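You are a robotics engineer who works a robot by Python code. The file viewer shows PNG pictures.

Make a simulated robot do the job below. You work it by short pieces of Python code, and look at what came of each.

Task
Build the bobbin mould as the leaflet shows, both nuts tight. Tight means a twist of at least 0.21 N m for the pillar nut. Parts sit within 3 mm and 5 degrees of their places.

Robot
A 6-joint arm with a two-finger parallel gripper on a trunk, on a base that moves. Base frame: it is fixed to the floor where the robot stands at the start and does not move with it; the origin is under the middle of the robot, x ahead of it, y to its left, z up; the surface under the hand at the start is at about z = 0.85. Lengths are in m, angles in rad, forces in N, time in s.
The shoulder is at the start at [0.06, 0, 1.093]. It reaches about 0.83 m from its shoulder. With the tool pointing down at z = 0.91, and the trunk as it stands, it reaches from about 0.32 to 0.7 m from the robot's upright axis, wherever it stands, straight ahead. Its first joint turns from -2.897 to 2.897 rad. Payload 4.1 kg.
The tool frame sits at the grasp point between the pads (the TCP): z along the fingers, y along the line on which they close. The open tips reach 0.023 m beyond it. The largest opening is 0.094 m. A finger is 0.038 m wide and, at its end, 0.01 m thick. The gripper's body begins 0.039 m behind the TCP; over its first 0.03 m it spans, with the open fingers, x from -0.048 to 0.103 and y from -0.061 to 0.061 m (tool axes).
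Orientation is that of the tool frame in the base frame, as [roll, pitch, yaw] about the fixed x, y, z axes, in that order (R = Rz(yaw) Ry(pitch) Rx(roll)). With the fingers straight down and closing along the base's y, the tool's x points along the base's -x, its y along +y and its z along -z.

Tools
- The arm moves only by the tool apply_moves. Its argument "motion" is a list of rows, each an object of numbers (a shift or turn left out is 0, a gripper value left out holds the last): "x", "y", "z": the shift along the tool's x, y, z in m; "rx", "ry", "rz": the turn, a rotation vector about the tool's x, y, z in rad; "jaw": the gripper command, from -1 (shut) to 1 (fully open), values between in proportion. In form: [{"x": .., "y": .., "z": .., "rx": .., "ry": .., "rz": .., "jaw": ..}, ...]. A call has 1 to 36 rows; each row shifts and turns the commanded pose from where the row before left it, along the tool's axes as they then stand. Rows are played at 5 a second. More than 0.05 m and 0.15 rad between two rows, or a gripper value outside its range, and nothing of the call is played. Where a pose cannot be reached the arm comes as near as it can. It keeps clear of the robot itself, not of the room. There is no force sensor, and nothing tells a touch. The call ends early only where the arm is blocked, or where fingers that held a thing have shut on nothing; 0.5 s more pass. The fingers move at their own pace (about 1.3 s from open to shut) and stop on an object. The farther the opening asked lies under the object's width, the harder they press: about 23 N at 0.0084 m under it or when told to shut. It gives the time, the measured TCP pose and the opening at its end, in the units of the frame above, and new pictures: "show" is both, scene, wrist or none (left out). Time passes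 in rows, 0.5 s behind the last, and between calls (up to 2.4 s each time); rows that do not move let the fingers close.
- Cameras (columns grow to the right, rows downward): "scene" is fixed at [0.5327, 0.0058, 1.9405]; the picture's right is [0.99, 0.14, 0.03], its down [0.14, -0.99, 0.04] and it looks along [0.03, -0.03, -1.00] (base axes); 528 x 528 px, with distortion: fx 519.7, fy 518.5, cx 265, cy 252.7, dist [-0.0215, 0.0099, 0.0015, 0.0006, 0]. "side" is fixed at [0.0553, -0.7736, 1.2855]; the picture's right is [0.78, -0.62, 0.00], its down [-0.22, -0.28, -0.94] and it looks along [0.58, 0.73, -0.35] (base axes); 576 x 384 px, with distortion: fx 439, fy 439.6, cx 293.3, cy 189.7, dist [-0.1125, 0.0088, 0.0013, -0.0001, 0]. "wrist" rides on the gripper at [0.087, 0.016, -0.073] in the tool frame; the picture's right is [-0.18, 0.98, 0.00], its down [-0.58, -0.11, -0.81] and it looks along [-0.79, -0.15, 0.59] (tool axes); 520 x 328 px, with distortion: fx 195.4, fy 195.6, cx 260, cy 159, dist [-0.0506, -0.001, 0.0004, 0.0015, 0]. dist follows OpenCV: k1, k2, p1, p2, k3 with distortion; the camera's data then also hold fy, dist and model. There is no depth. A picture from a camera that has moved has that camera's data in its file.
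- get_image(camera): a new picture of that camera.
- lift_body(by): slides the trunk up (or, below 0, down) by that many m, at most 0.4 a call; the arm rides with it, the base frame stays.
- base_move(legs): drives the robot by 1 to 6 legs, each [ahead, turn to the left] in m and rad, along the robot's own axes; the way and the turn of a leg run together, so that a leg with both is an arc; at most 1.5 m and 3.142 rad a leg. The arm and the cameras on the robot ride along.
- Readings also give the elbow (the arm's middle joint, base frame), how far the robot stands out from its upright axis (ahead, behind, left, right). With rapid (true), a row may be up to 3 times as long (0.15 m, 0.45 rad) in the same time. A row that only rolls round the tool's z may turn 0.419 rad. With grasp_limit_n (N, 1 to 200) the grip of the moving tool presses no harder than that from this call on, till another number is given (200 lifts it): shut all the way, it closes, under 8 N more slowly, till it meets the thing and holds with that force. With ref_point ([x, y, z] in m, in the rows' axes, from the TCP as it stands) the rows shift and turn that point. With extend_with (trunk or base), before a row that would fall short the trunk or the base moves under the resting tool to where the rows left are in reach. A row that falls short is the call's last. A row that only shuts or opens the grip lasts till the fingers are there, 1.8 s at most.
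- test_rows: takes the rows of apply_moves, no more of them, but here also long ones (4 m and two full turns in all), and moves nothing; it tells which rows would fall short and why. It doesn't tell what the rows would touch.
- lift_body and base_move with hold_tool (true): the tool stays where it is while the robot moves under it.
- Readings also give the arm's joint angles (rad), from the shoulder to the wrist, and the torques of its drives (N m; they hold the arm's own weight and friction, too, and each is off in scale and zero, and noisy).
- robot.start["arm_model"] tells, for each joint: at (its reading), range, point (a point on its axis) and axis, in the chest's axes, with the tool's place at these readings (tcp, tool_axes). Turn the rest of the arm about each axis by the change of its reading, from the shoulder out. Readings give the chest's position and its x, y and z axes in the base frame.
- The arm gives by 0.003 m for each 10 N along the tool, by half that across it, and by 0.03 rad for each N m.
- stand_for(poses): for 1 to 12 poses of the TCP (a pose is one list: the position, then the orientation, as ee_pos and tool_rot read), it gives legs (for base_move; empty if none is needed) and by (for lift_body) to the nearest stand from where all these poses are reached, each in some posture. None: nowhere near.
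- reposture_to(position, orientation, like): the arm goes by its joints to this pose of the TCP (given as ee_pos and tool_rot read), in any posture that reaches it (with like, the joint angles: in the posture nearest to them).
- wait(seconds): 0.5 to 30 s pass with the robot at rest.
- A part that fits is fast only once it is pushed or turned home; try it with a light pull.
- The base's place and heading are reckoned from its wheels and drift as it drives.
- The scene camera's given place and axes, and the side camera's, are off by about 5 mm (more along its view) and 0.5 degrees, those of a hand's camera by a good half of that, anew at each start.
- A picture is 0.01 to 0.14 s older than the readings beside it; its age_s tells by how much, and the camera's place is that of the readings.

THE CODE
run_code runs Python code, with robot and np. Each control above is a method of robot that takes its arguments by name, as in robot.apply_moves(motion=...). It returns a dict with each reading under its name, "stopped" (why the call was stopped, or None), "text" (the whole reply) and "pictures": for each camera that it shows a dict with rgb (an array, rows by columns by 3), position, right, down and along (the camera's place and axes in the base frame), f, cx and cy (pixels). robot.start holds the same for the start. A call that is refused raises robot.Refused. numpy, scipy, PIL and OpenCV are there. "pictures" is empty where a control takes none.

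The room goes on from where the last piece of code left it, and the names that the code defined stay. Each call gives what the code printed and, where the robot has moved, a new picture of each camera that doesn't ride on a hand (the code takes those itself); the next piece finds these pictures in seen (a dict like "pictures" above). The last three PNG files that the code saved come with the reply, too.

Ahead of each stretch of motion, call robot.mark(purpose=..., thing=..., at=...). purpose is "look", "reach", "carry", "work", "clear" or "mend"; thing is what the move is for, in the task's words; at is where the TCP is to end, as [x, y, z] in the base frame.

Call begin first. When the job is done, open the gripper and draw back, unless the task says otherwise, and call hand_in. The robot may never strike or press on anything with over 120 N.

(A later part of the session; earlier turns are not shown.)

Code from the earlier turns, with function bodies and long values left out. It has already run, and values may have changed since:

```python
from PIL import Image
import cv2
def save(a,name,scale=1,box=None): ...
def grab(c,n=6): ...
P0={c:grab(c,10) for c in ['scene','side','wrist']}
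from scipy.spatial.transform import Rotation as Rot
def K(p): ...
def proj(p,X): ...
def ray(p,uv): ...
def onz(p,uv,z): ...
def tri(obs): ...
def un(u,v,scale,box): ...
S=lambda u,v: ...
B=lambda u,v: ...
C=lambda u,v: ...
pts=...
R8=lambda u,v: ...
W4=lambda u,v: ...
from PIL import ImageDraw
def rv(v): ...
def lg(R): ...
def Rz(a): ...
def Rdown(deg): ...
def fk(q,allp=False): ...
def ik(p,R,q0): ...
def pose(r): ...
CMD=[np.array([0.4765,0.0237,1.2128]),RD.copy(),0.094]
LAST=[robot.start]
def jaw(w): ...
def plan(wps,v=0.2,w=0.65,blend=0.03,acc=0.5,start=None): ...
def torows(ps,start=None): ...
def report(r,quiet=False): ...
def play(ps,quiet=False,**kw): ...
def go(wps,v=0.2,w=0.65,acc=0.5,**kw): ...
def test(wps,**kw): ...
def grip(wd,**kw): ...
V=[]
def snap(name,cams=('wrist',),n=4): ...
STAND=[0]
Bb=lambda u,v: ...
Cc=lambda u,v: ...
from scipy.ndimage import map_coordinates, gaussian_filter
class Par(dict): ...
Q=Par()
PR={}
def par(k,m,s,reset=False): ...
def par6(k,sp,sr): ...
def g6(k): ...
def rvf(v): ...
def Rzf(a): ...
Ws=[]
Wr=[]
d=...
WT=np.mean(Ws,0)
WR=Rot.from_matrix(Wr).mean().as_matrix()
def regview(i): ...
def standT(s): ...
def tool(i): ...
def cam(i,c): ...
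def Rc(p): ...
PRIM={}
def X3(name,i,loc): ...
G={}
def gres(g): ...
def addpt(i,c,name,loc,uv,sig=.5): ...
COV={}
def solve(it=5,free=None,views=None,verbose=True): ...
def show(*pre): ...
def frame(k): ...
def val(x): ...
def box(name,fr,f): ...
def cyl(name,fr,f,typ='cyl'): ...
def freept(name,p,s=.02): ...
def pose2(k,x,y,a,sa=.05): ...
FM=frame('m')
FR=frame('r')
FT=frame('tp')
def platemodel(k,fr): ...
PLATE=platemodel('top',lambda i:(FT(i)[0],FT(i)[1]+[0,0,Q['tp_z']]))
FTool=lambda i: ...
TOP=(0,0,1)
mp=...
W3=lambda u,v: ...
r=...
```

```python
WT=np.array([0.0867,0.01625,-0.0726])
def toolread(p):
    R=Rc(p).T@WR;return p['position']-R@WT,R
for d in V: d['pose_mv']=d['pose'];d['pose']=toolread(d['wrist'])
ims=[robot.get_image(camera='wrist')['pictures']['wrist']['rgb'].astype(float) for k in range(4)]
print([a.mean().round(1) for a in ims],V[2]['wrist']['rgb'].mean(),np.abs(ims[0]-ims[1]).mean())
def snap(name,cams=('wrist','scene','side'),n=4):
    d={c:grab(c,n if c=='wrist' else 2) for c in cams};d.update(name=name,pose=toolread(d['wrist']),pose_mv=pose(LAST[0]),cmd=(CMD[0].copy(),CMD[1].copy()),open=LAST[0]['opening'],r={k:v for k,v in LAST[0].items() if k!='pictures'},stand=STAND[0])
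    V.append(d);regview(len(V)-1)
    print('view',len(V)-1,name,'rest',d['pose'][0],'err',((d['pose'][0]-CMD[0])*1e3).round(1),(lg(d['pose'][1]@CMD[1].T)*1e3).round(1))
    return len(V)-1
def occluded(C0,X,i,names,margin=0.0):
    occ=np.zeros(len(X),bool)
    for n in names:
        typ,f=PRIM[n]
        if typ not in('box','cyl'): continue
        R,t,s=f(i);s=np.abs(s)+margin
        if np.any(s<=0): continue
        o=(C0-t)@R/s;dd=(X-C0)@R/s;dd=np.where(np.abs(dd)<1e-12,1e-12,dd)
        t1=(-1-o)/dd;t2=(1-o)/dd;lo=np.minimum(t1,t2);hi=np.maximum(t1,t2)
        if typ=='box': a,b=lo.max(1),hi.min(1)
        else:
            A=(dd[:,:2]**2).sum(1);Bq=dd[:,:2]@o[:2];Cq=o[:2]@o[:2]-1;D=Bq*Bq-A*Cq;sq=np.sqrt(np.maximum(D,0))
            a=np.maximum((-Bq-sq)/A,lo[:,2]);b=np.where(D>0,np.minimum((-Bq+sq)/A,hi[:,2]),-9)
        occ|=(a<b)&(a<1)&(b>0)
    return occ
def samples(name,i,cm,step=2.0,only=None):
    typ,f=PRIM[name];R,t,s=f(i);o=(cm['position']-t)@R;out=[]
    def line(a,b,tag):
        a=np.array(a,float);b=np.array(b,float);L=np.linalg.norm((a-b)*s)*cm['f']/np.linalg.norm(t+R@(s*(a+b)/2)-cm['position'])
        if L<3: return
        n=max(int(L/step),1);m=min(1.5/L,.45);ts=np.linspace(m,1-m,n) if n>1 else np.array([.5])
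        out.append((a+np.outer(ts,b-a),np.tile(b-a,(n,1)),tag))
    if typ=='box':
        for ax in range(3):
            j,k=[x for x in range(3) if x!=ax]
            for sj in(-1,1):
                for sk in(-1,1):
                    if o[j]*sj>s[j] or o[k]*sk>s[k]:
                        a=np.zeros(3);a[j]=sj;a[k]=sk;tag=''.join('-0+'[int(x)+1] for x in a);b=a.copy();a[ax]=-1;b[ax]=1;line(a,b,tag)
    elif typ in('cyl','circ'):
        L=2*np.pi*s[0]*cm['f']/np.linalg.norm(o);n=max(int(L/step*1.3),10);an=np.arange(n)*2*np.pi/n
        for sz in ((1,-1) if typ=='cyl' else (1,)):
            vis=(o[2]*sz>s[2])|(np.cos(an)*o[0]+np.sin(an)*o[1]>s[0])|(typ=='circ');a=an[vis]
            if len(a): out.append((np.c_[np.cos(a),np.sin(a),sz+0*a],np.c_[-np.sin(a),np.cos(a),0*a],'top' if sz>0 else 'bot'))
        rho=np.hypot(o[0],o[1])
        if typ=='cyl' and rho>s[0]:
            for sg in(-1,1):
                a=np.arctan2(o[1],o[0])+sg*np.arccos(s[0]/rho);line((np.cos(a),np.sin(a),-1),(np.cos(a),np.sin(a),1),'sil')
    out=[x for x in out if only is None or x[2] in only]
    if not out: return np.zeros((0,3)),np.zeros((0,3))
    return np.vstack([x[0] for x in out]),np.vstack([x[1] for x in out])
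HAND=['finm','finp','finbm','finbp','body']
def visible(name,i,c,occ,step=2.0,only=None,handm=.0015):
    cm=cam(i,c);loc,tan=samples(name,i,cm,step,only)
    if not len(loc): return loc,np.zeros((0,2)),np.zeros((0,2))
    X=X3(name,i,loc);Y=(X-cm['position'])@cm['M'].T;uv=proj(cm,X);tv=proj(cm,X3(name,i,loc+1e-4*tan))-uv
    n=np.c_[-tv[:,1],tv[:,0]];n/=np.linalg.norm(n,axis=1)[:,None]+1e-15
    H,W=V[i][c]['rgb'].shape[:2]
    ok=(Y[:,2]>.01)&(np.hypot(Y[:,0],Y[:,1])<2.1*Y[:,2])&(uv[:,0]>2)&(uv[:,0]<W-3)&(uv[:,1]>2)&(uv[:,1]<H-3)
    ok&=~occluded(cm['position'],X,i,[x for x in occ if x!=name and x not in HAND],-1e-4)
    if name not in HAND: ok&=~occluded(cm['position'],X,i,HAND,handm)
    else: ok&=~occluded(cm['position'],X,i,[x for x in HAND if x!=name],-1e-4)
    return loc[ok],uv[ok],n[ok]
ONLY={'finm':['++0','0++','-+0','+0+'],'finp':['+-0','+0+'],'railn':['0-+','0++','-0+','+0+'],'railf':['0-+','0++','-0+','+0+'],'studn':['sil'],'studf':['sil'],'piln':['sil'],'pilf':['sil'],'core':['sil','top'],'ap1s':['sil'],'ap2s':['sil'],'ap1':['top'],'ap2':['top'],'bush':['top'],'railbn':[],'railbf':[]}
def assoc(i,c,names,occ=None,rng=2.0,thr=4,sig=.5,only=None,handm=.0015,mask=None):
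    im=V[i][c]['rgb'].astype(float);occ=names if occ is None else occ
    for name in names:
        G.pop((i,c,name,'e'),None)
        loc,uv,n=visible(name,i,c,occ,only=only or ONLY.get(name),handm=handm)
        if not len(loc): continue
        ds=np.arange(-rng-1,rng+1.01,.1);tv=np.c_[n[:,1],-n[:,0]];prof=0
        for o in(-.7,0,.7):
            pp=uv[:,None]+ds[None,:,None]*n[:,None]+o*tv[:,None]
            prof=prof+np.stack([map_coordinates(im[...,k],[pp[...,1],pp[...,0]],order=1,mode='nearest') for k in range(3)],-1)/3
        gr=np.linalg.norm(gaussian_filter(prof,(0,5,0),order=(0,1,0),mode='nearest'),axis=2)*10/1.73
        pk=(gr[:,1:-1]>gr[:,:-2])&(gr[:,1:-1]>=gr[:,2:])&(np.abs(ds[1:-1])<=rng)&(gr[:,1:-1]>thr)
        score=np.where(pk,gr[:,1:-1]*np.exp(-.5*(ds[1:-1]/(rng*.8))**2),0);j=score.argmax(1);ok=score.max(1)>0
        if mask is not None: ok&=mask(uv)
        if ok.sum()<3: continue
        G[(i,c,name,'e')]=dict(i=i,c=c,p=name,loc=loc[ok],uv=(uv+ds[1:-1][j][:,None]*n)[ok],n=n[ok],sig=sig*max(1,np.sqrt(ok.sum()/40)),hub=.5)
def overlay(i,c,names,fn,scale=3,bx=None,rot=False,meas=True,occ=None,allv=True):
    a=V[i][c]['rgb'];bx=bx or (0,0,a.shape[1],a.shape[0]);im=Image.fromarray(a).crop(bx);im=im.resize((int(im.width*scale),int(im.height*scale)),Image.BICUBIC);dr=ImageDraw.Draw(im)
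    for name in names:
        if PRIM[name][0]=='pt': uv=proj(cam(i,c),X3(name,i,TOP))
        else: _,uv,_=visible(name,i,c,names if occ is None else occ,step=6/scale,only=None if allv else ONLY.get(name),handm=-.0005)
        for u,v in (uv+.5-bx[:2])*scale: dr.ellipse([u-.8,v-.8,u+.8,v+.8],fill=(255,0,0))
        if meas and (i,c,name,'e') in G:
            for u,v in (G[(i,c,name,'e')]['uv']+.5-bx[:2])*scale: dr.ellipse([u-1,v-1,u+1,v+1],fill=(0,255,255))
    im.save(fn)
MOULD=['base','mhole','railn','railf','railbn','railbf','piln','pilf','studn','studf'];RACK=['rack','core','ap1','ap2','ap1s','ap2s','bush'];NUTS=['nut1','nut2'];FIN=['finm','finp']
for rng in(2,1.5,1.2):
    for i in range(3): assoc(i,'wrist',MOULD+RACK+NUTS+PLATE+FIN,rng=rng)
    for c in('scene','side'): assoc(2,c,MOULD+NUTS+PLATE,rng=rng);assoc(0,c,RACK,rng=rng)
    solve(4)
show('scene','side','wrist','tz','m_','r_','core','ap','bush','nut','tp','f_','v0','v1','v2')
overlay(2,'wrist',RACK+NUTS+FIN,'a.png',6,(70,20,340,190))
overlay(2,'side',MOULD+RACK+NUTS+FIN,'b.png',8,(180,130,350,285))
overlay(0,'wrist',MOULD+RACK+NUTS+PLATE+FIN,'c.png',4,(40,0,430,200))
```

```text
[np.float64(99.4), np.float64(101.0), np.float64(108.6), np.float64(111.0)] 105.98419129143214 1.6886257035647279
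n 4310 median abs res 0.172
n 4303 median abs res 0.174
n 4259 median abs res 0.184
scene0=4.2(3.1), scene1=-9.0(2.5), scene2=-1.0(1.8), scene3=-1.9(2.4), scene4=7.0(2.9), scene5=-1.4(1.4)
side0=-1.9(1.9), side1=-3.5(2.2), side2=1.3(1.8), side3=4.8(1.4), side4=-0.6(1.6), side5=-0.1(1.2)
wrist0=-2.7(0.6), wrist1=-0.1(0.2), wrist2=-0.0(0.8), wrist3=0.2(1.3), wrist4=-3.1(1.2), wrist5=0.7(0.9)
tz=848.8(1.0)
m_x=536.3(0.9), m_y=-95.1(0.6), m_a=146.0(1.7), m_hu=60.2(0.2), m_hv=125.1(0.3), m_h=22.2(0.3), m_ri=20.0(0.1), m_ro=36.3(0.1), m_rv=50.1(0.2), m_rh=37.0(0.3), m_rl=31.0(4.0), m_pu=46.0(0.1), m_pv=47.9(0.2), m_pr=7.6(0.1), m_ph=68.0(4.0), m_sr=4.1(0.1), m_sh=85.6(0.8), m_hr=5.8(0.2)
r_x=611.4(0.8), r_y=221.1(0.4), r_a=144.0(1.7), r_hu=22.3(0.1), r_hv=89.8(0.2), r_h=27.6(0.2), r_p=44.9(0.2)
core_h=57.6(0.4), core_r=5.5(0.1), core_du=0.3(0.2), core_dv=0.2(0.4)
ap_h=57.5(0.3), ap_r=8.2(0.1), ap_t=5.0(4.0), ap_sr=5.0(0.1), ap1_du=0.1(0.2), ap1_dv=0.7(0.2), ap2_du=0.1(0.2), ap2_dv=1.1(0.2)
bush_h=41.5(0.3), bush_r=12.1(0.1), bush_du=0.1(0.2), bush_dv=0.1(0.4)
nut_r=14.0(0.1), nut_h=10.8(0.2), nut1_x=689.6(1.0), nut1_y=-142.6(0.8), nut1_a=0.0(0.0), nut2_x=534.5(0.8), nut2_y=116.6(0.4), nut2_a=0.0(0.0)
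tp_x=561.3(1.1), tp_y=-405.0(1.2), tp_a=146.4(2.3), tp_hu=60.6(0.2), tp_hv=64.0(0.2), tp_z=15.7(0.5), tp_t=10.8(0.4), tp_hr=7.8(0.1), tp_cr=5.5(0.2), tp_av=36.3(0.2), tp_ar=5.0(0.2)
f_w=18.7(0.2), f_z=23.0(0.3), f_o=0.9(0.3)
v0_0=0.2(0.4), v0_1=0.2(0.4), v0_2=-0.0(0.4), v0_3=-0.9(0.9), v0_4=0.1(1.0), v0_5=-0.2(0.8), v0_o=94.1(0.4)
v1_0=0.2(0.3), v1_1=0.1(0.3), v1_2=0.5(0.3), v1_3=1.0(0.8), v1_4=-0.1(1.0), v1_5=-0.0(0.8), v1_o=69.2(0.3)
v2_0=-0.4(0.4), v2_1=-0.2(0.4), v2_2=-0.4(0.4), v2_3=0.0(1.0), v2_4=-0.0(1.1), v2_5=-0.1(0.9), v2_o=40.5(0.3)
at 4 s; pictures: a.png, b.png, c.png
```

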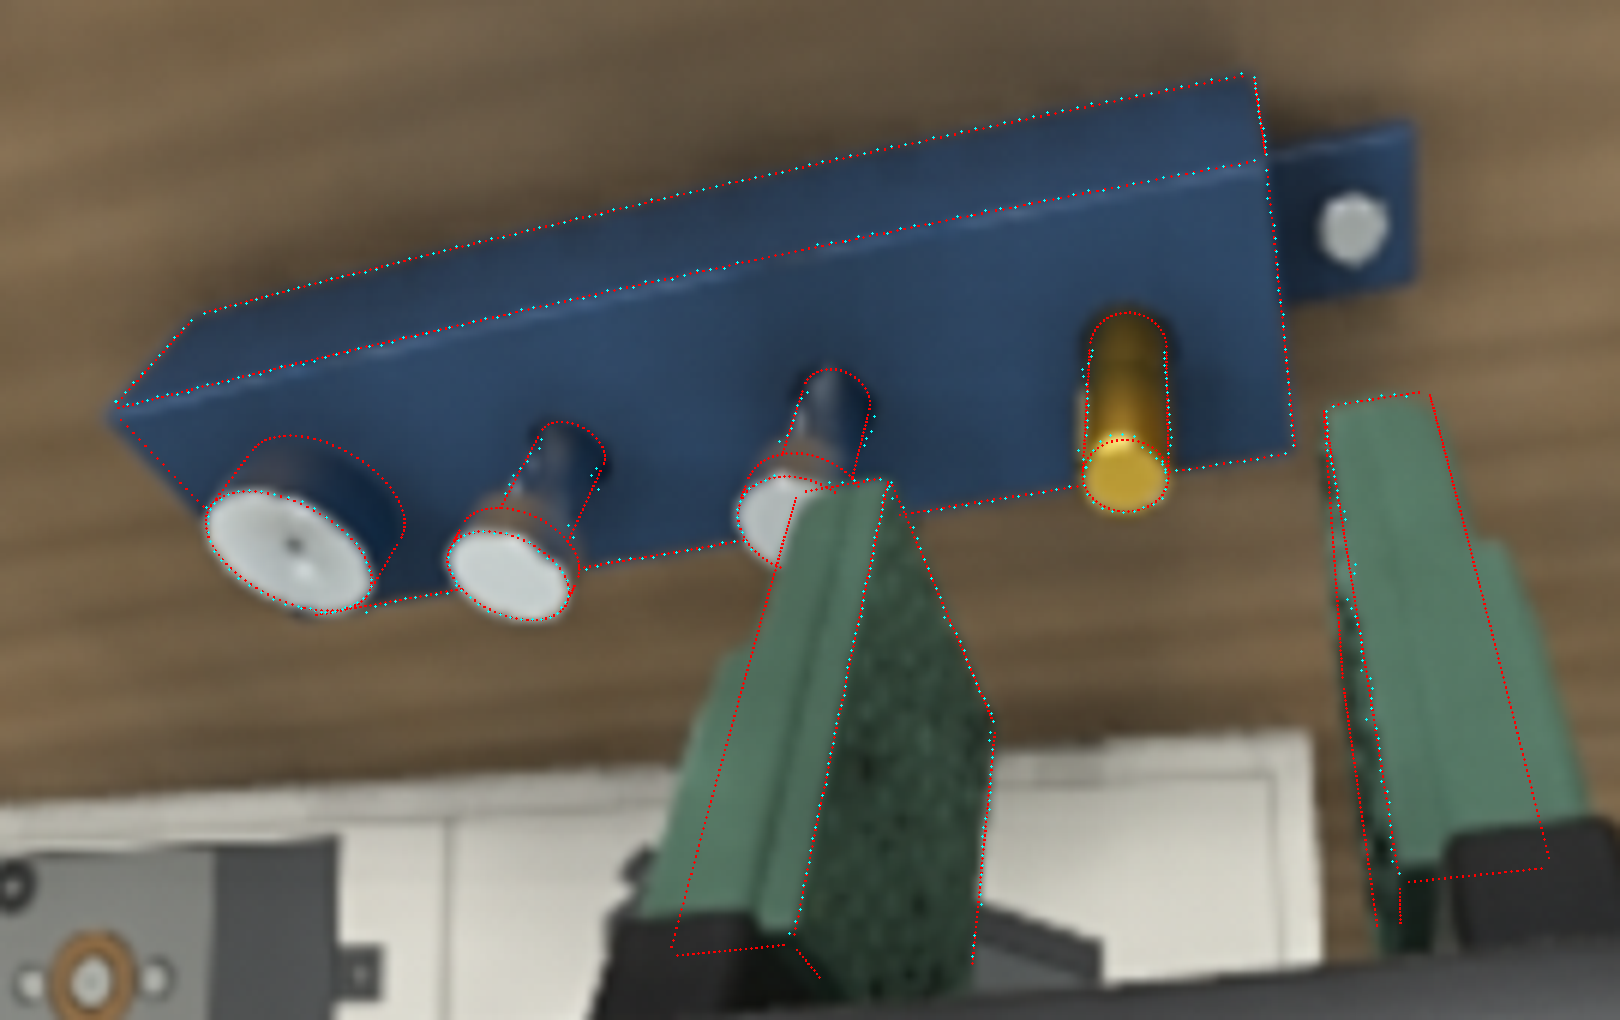

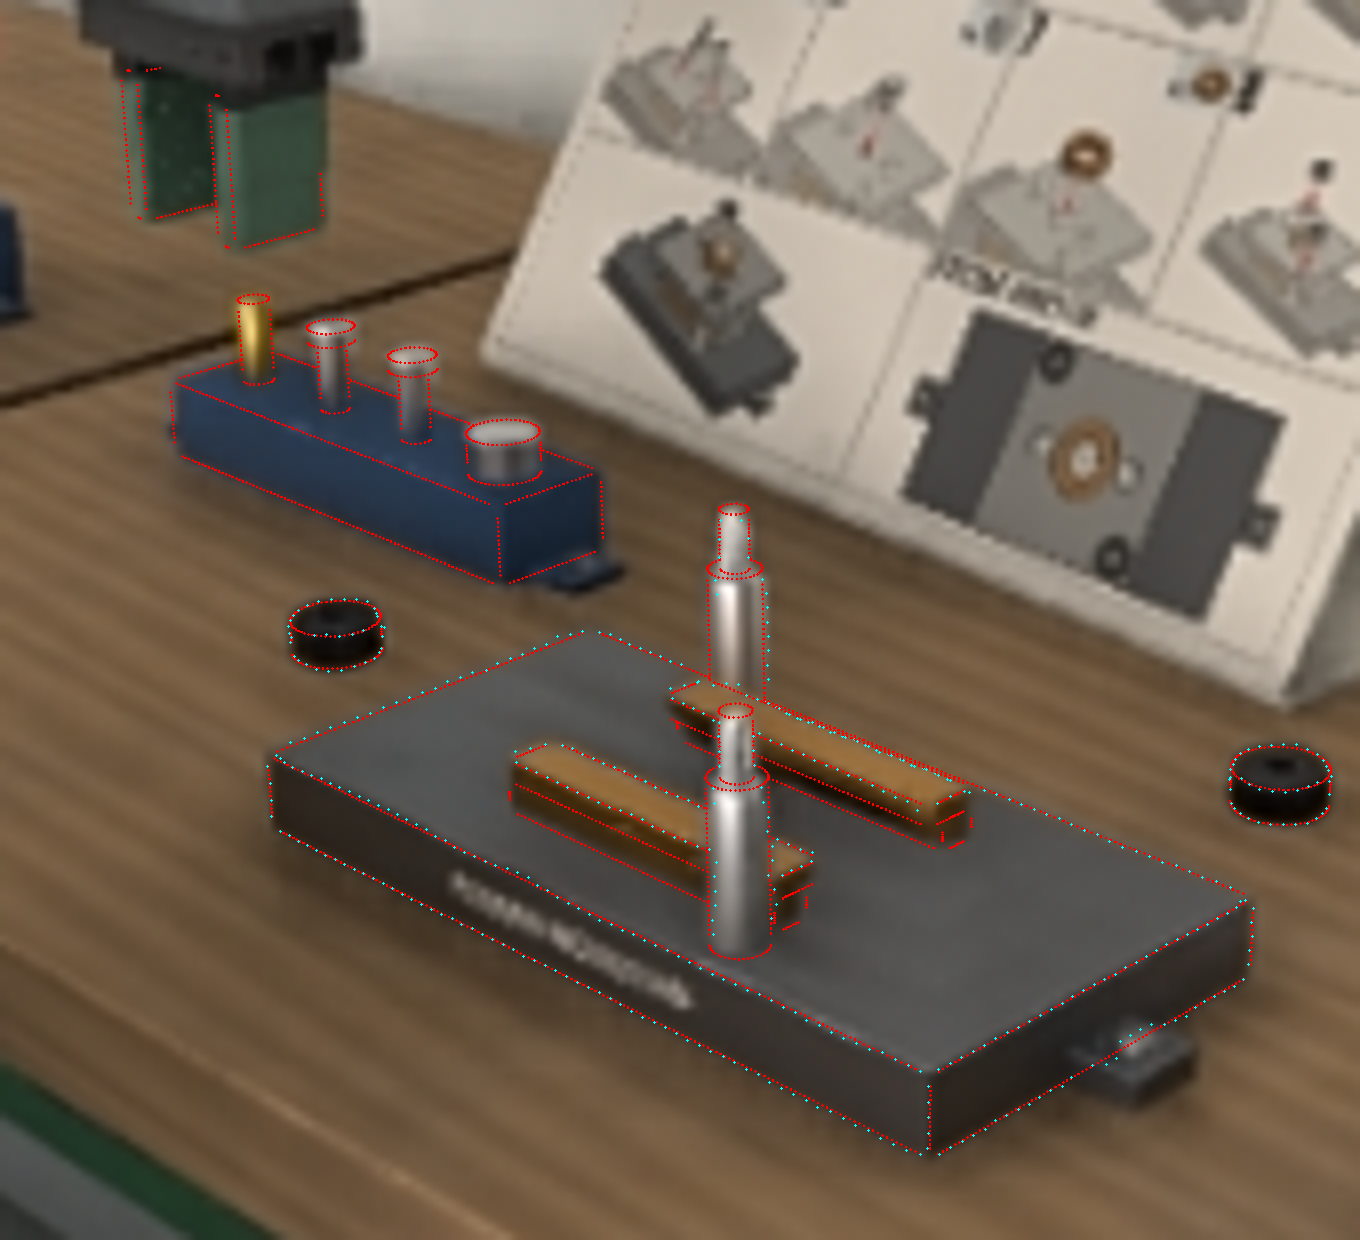

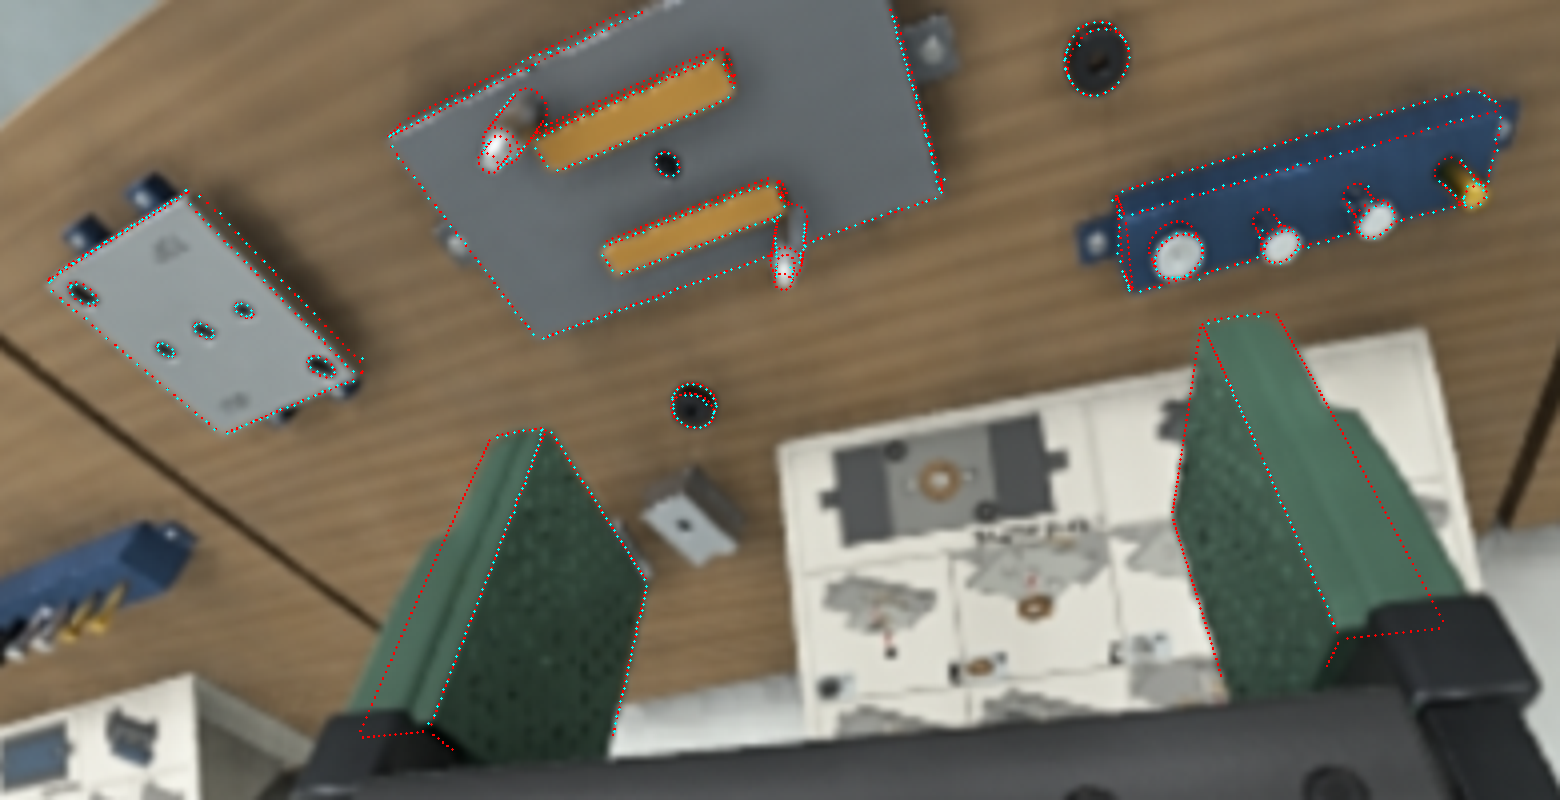

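```python
def silh(name,i,c):
    R,t,s=PRIM[name][1](i);o=(cam(i,c)['position']-t)@R;tags=[]
    for ax in range(3):
        j,k=[x for x in range(3) if x!=ax]
        for sj in(-1,1):
            for sk in(-1,1):
                if (o[j]*sj>s[j])!=(o[k]*sk>s[k]):
                    a=np.zeros(3);a[j]=sj;a[k]=sk;tags.append(''.join('-0+'[int(x)+1] for x in a))
    return tags
def fitview(i,names,rngs=(2,1.2),side=True,free=None,occ=None,views=None,handm=.0015):
    for rng in rngs:
        assoc(i,'wrist',names+FIN,occ=occ,rng=rng,handm=handm)
        for n in names:
            if n in('rack','base'): assoc(i,'wrist',[n],occ or names,rng=rng,only=silh(n,i,'wrist'),handm=handm)
        if side: assoc(i,'side',FIN,names,rng=1.2,only=['0-+','+0+','--0','++0'])
        solve(3,free=free,views=views,verbose=False)
for i in range(3): fitview(i,MOULD+RACK+NUTS+PLATE)
show('wrist','tz','m_','r_','core','f_')
def mv(i):
    return tool(i)[0]-V[i]['cmd'][0]
top=X3('core',2,TOP)[0];print(top,mv(2))
tgt=top+[0,0,0.009]
robot.mark(purpose='reach',thing='core pin',at=tgt.tolist())
c=tgt-mv(2)*0.7
go([(c+[0,0,0.02],None,0.03),(c,None,0.026,0.06)],v=0.1)
i=snap('core_at');fitview(i,RACK+NUTS)
def intool(i,X):
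    p,R=tool(i);return (np.atleast_2d(X)-p)@R
print(intool(i,X3('core',i,TOP))*1e3)
show('wrist','tz','core')
overlay(i,'wrist',RACK+NUTS+FIN,'a.png',6,(70,20,340,190),meas=False)
```

```text
wrist0=-2.2(0.3), wrist1=0.0(0.1), wrist2=-0.7(0.4), wrist3=-0.2(1.2), wrist4=-2.5(1.1), wrist5=0.5(0.8)
tz=849.7(0.6)
m_x=535.6(0.5), m_y=-94.9(0.6), m_a=145.8(1.5), m_hu=60.1(0.2), m_hv=124.9(0.3), m_h=22.4(0.3), m_ri=20.0(0.1), m_ro=36.3(0.1), m_rv=50.1(0.2), m_rh=37.0(0.2), m_rl=31.0(4.0), m_pu=46.0(0.1), m_pv=47.8(0.2), m_pr=7.6(0.1), m_ph=68.0(4.0), m_sr=4.1(0.1), m_sh=85.7(0.8), m_hr=5.8(0.2)
r_x=610.6(0.4), r_y=220.9(0.4), r_a=143.6(1.7), r_hu=22.2(0.1), r_hv=89.7(0.2), r_h=28.0(0.3), r_p=44.8(0.2)
core_h=57.7(0.4), core_r=5.5(0.1), core_du=0.3(0.2), core_dv=0.4(0.4)
f_w=18.8(0.1), f_z=23.0(0.3), f_o=1.1(0.2)
[0.6012 0.2878 0.9074] [-0.0022  0.0018 -0.001 ]
t 5.6 pos [0.6026 0.2878 0.9161] err mm [-0.2  1.2 -1. ] rot mrad [-2.8 -5.5 -2. ] open 0.0265 stopped None
   q [-0.487, 1.094, 0.0, 0.918, -0.005, 1.127, 0.347] tau [1.06, -28.07, 1.06, -9.72, 0.13, -0.08, -0.02] chest z 1.0927
view 3 core_at rest [0.604  0.2874 0.9155] err [ 1.2  0.8 -1.6] [-3.2 -4.7 -4.4]
[[0.9717 0.2465 8.3189]]
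wrist0=-2.3(0.3), wrist1=0.1(0.1), wrist2=-0.6(0.4), wrist3=-0.0(1.1), wrist4=-1.9(1.0), wrist5=-0.3(0.7)
tz=849.5(0.5)
core_h=57.5(0.3), core_r=5.6(0.1), core_du=0.3(0.2), core_dv=0.5(0.4)
at 6 s; pictures: scene, side, a.png
```

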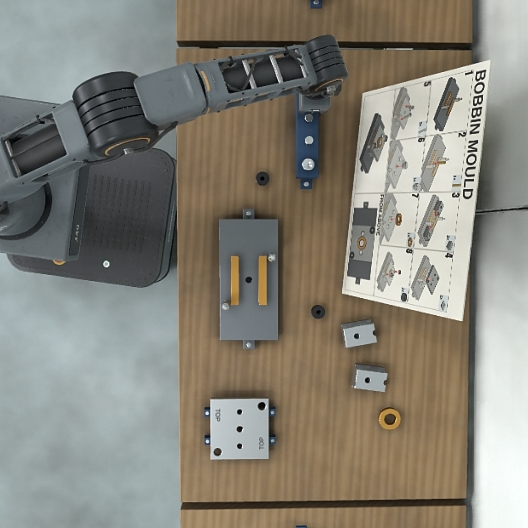

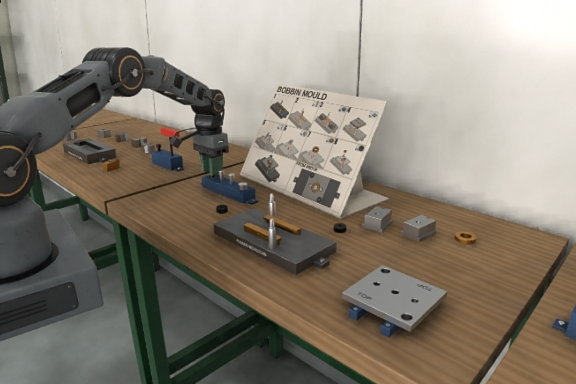

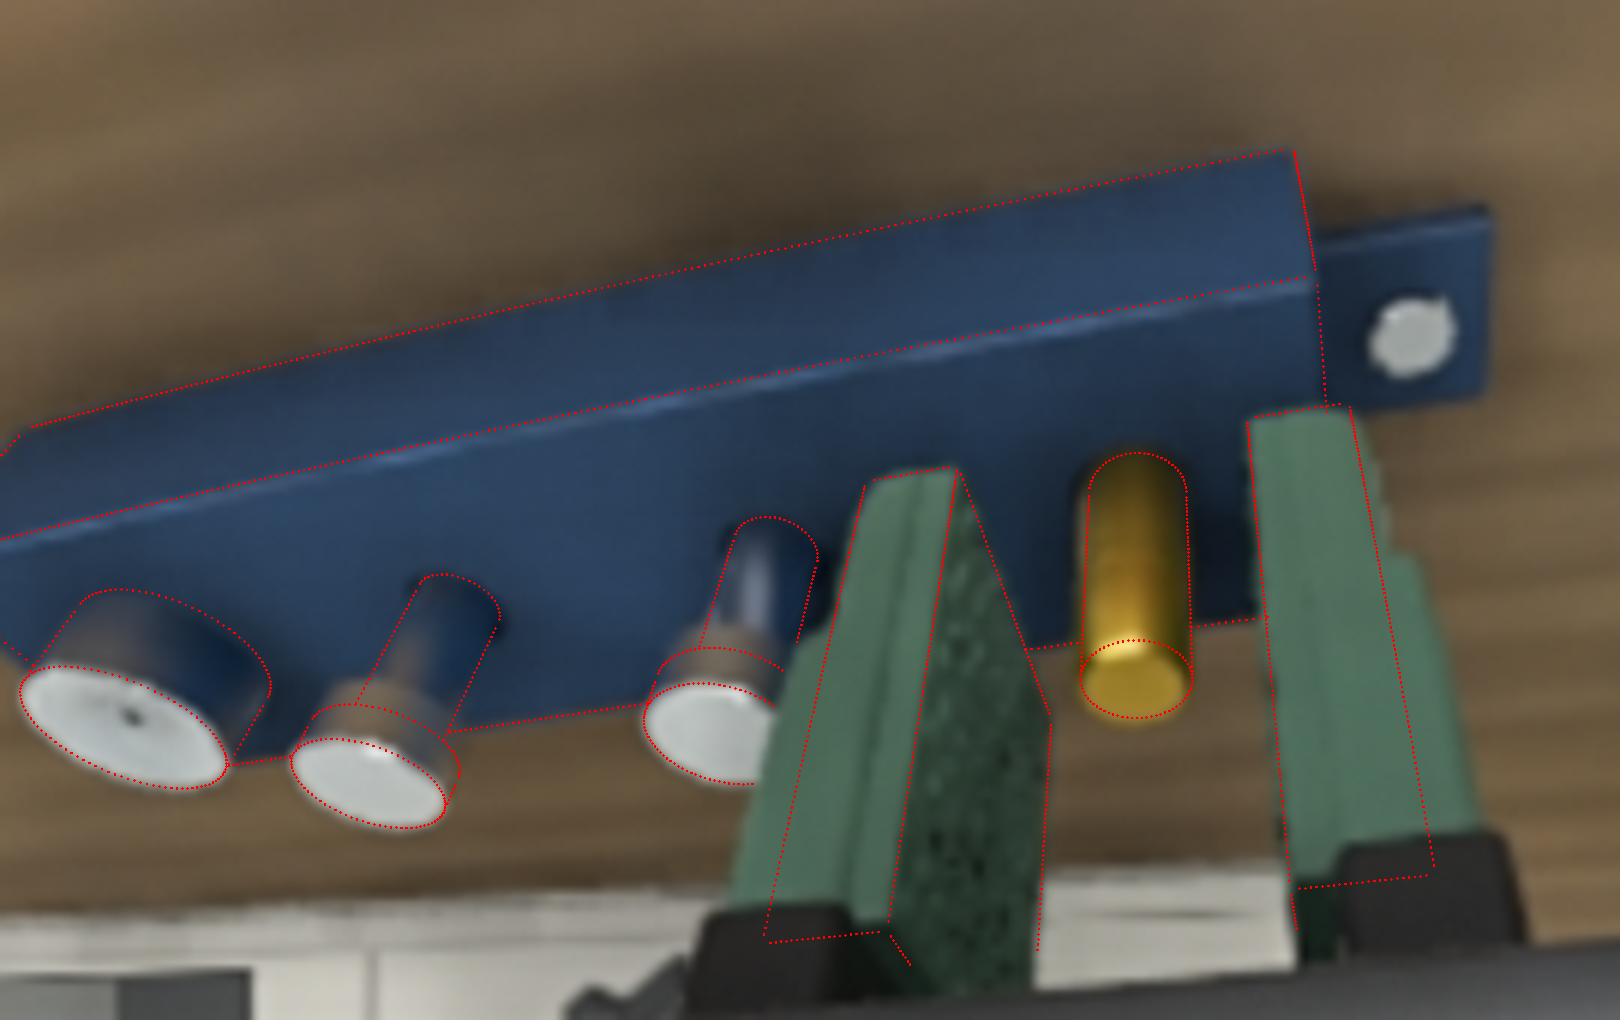

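```python
grip(0.0)
i=snap('core_grip')
def MP(u,v,z): 
    R,t=FM(0);return t+R@np.array([u,v,z])
MA=np.degrees(Q['m_a'])
tgt=MP(0,0,0.115)
robot.mark(purpose='carry',thing='core pin',at=MP(0,0,0.062).tolist())
p0=CMD[0].copy()
go([(p0+[0,0,0.045],None,None,0.07),(p0+[-0.01,-0.03,0.10]),(MP(0,0.03,0.175),Rdown(MA)),(MP(0,0,0.15),),(tgt,None,None,0.1)] if False else
   [(p0+[0,0,0.045],None,None,0.07),(p0+[-0.005,-0.02,0.10],),(MP(0,0.03,0.175),Rdown(MA)),(MP(0,0,0.15),),(tgt,None,None,0.1)])
i=snap('core_hover')
overlay(i,'wrist',MOULD+FIN,'a.png',5,(110,0,410,200),meas=False)
overlay(i,'side',MOULD+FIN,'b.png',9,(220,150,330,270),meas=False)
```

```text
t 6.4 pos [0.6027 0.2877 0.916 ] err mm [-0.1  1.1 -1.1] rot mrad [-2.8 -5.5 -2. ] open 0.0106 stopped None
   q [-0.487, 1.094, 0.0, 0.918, -0.005, 1.127, 0.347] tau [0.72, -27.49, 1.13, -9.92, 0.16, 0.0, 0.01] chest z 1.0927
view 4 core_grip rest [0.604  0.2873 0.9154] err [ 1.2  0.6 -1.7] [-3.5 -4.9 -4.4]
t 10.5 pos [ 0.5348 -0.0935  0.964 ] err mm [-1.   1.4 -0.5] rot mrad [ 0.4  1.1 -1.2] open 0.0106 stopped None
   q [0.195, 0.593, 0.0, 1.681, 0.0, 0.869, -0.339] tau [0.57, -22.05, 1.16, -8.69, 0.14, -0.03, 0.08] chest z 1.0927
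view 5 core_hover rest [ 0.5345 -0.0928  0.9638] err [-1.3  2.1 -0.7] [1.3 3.  0.9]
at 11 s; pictures: scene, side, a.png, b.png
```

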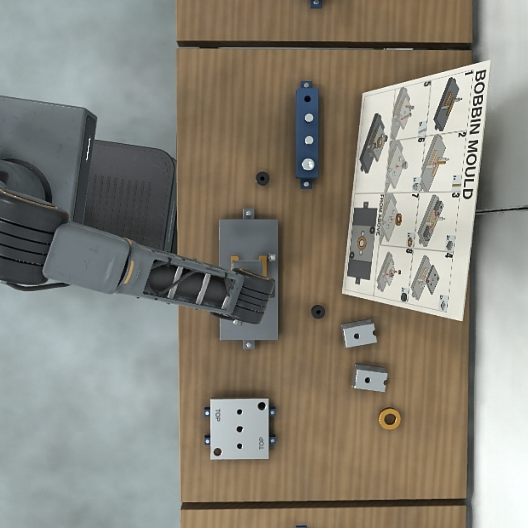

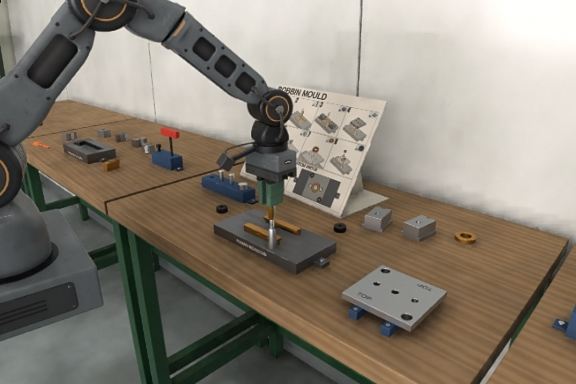

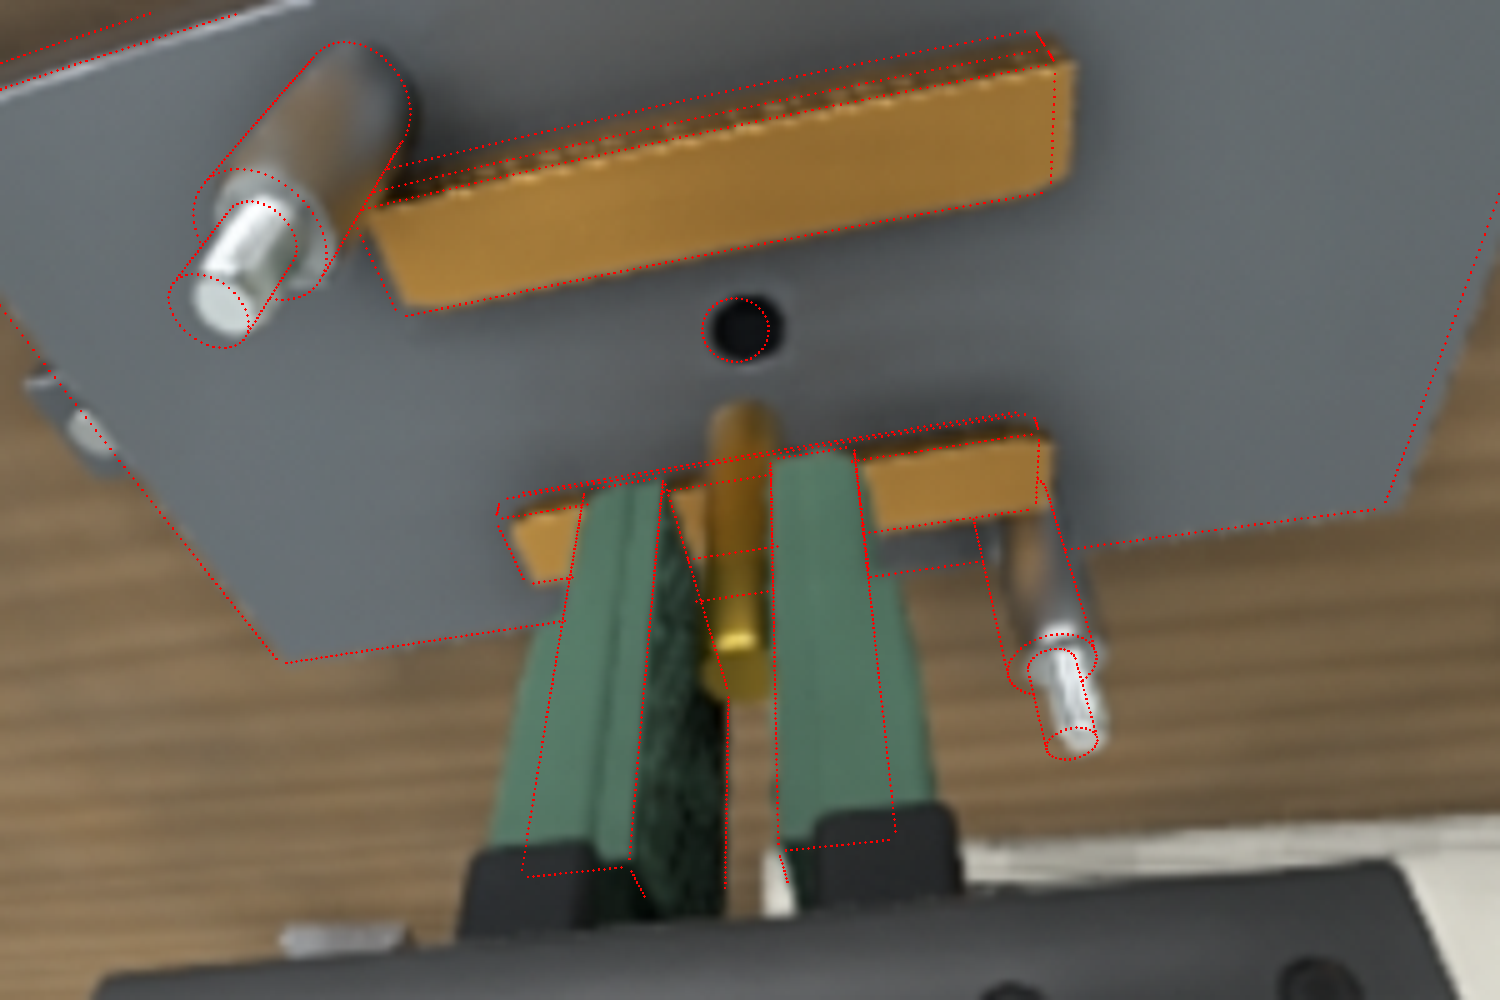

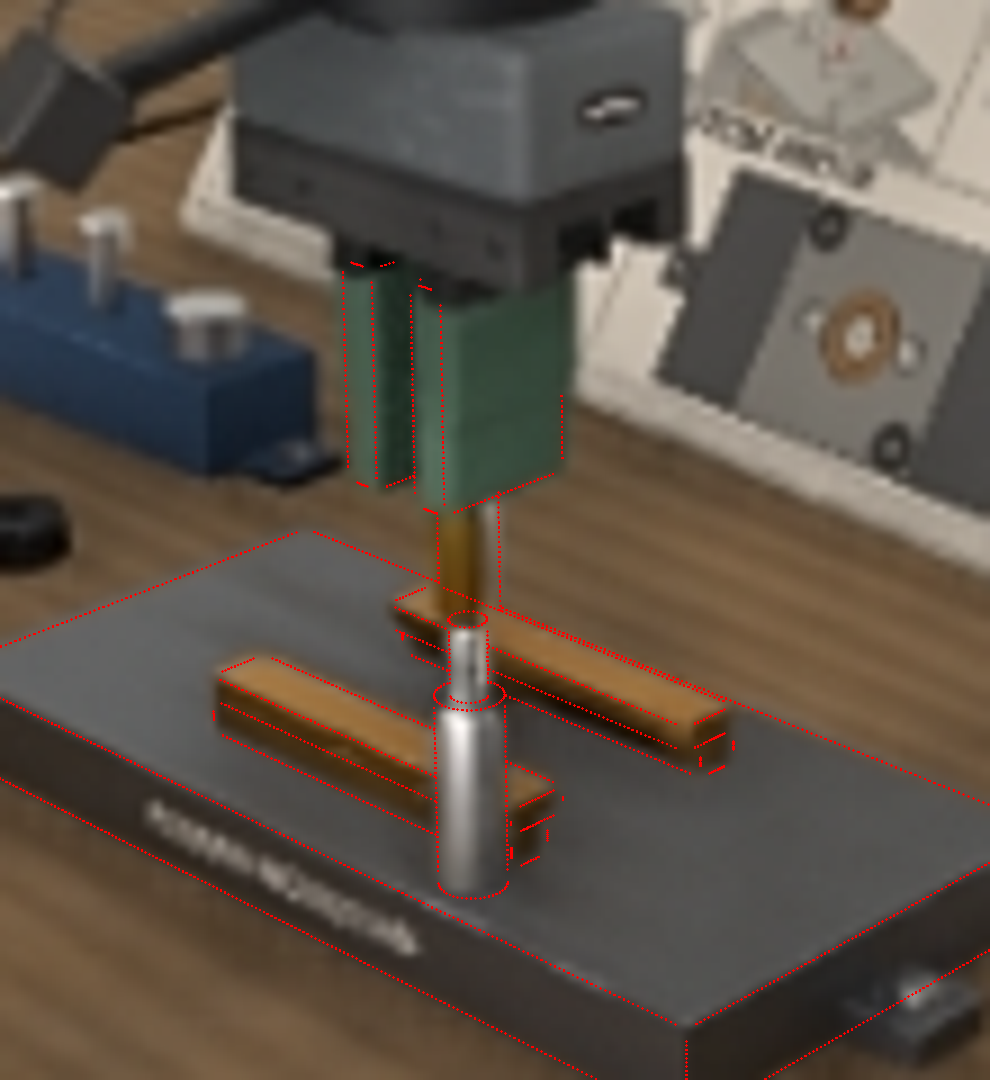

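```python
def regview(i):
    par6(f'v{i}_',.001,.0025);par(f'v{i}_o',V[i]['open'],.0005)
for i in range(len(V)): regview(i)
def heldframe(k,p,R0=np.eye(3),sp=(.002,.0004,.002),sr=(.01,.03,0)):
    for j in range(3): par(f'{k}_{j}',p[j],sp[j],True);par(f'{k}_{j+3}',0,sr[j],True)
    def fr(i):
        t,R=tool(i);e=g6(k+'_');return R@rvf(e[3:])@R0,t+R@e[:3]
    return fr
FLIP=np.diag([-1.,1,-1])
par('core_r',.0059,.0002,True);par('core_h',.0595,.002,True);par('core_L',.046,.005);par('core_tr',.0052,.0005);par('r_h',.03,.002,True);par('ap_t',.008,.002,True)
cyl('coret',FR,lambda i:(Q['core_du'],1.5*Q['r_p']+Q['core_dv'],Q['core_h'],Q['core_h'],Q['core_tr']),'circ');ONLY['core']=['sil'];RACK.append('coret')
FH=heldframe('hc',(.001,0,.007))
cyl('hcore',FH,lambda i:(0,0,-Q['core_L'],0,Q['core_r']));cyl('hcoret',FH,lambda i:(0,0,0,0,Q['core_tr']),'circ');ONLY['hcore']=['sil','bot']
Q['v5_1']=-.002
for i in range(4): fitview(i,MOULD+RACK+NUTS+(PLATE if i==0 else []),rngs=(1.5,))
fitview(4,[x for x in RACK if not x.startswith('core')]+['hcoret'],rngs=(1.5,),handm=0)
fitview(5,MOULD+['hcore','hcoret'],rngs=(2.5,1.5,1.2),handm=0)
show('wrist','tz','m_','r_','core','hc','f_','v3','v4','v5')
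overlay(5,'wrist',MOULD+FIN+['hcore','hcoret'],'a.png',6,(130,0,370,160),meas=False)
overlay(4,'wrist',[x for x in RACK if not x.startswith('core')]+FIN+['hcore','hcoret'],'b.png',8,(160,40,310,160),meas=False)
```

```text
wrist0=-2.9(0.3), wrist1=0.0(0.1), wrist2=-0.2(0.4), wrist3=-1.1(1.3), wrist4=-1.3(0.9), wrist5=-0.2(0.7)
tz=849.6(0.6)
m_x=536.1(0.5), m_y=-94.2(0.6), m_a=144.7(1.5), m_hu=60.0(0.1), m_hv=125.0(0.3), m_h=22.7(0.2), m_ri=20.0(0.1), m_ro=36.2(0.1), m_rv=50.0(0.1), m_rh=37.1(0.2), m_rl=31.0(4.0), m_pu=46.0(0.1), m_pv=47.7(0.1), m_pr=7.8(0.0), m_ph=68.0(4.0), m_sr=3.9(0.1), m_sh=85.6(0.8), m_hr=6.0(0.1)
r_x=611.4(0.5), r_y=220.7(0.4), r_a=141.9(1.5), r_hu=22.0(0.1), r_hv=89.5(0.2), r_h=28.3(0.3), r_p=44.7(0.2)
core_h=58.2(0.3), core_r=5.6(0.0), core_du=0.2(0.2), core_dv=0.5(0.4), core_L=46.0(5.0), core_tr=5.3(0.1)
hc_0=-0.6(1.0), hc_3=-7.0(7.1), hc_1=-0.1(0.3), hc_4=48.3(19.0), hc_2=8.4(1.0), hc_5=0.0(0.0)
f_w=18.6(0.1), f_z=23.0(0.3), f_o=0.8(0.1)
v3_0=-1.1(0.5), v3_1=0.1(0.5), v3_2=0.1(0.5), v3_3=1.9(1.4), v3_4=0.2(1.6), v3_5=-1.0(1.3), v3_o=26.5(0.2)
v4_0=-1.2(0.5), v4_1=0.2(0.5), v4_2=0.2(0.5), v4_3=1.4(1.5), v4_4=1.2(2.1), v4_5=1.2(1.6), v4_o=10.6(0.2)
v5_0=0.3(0.5), v5_1=-1.0(0.6), v5_2=-0.4(0.5), v5_3=-2.8(1.2), v5_4=-0.7(1.6), v5_5=-0.9(1.5), v5_o=10.6(0.2)
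at 11 s; pictures: a.png, b.png
```

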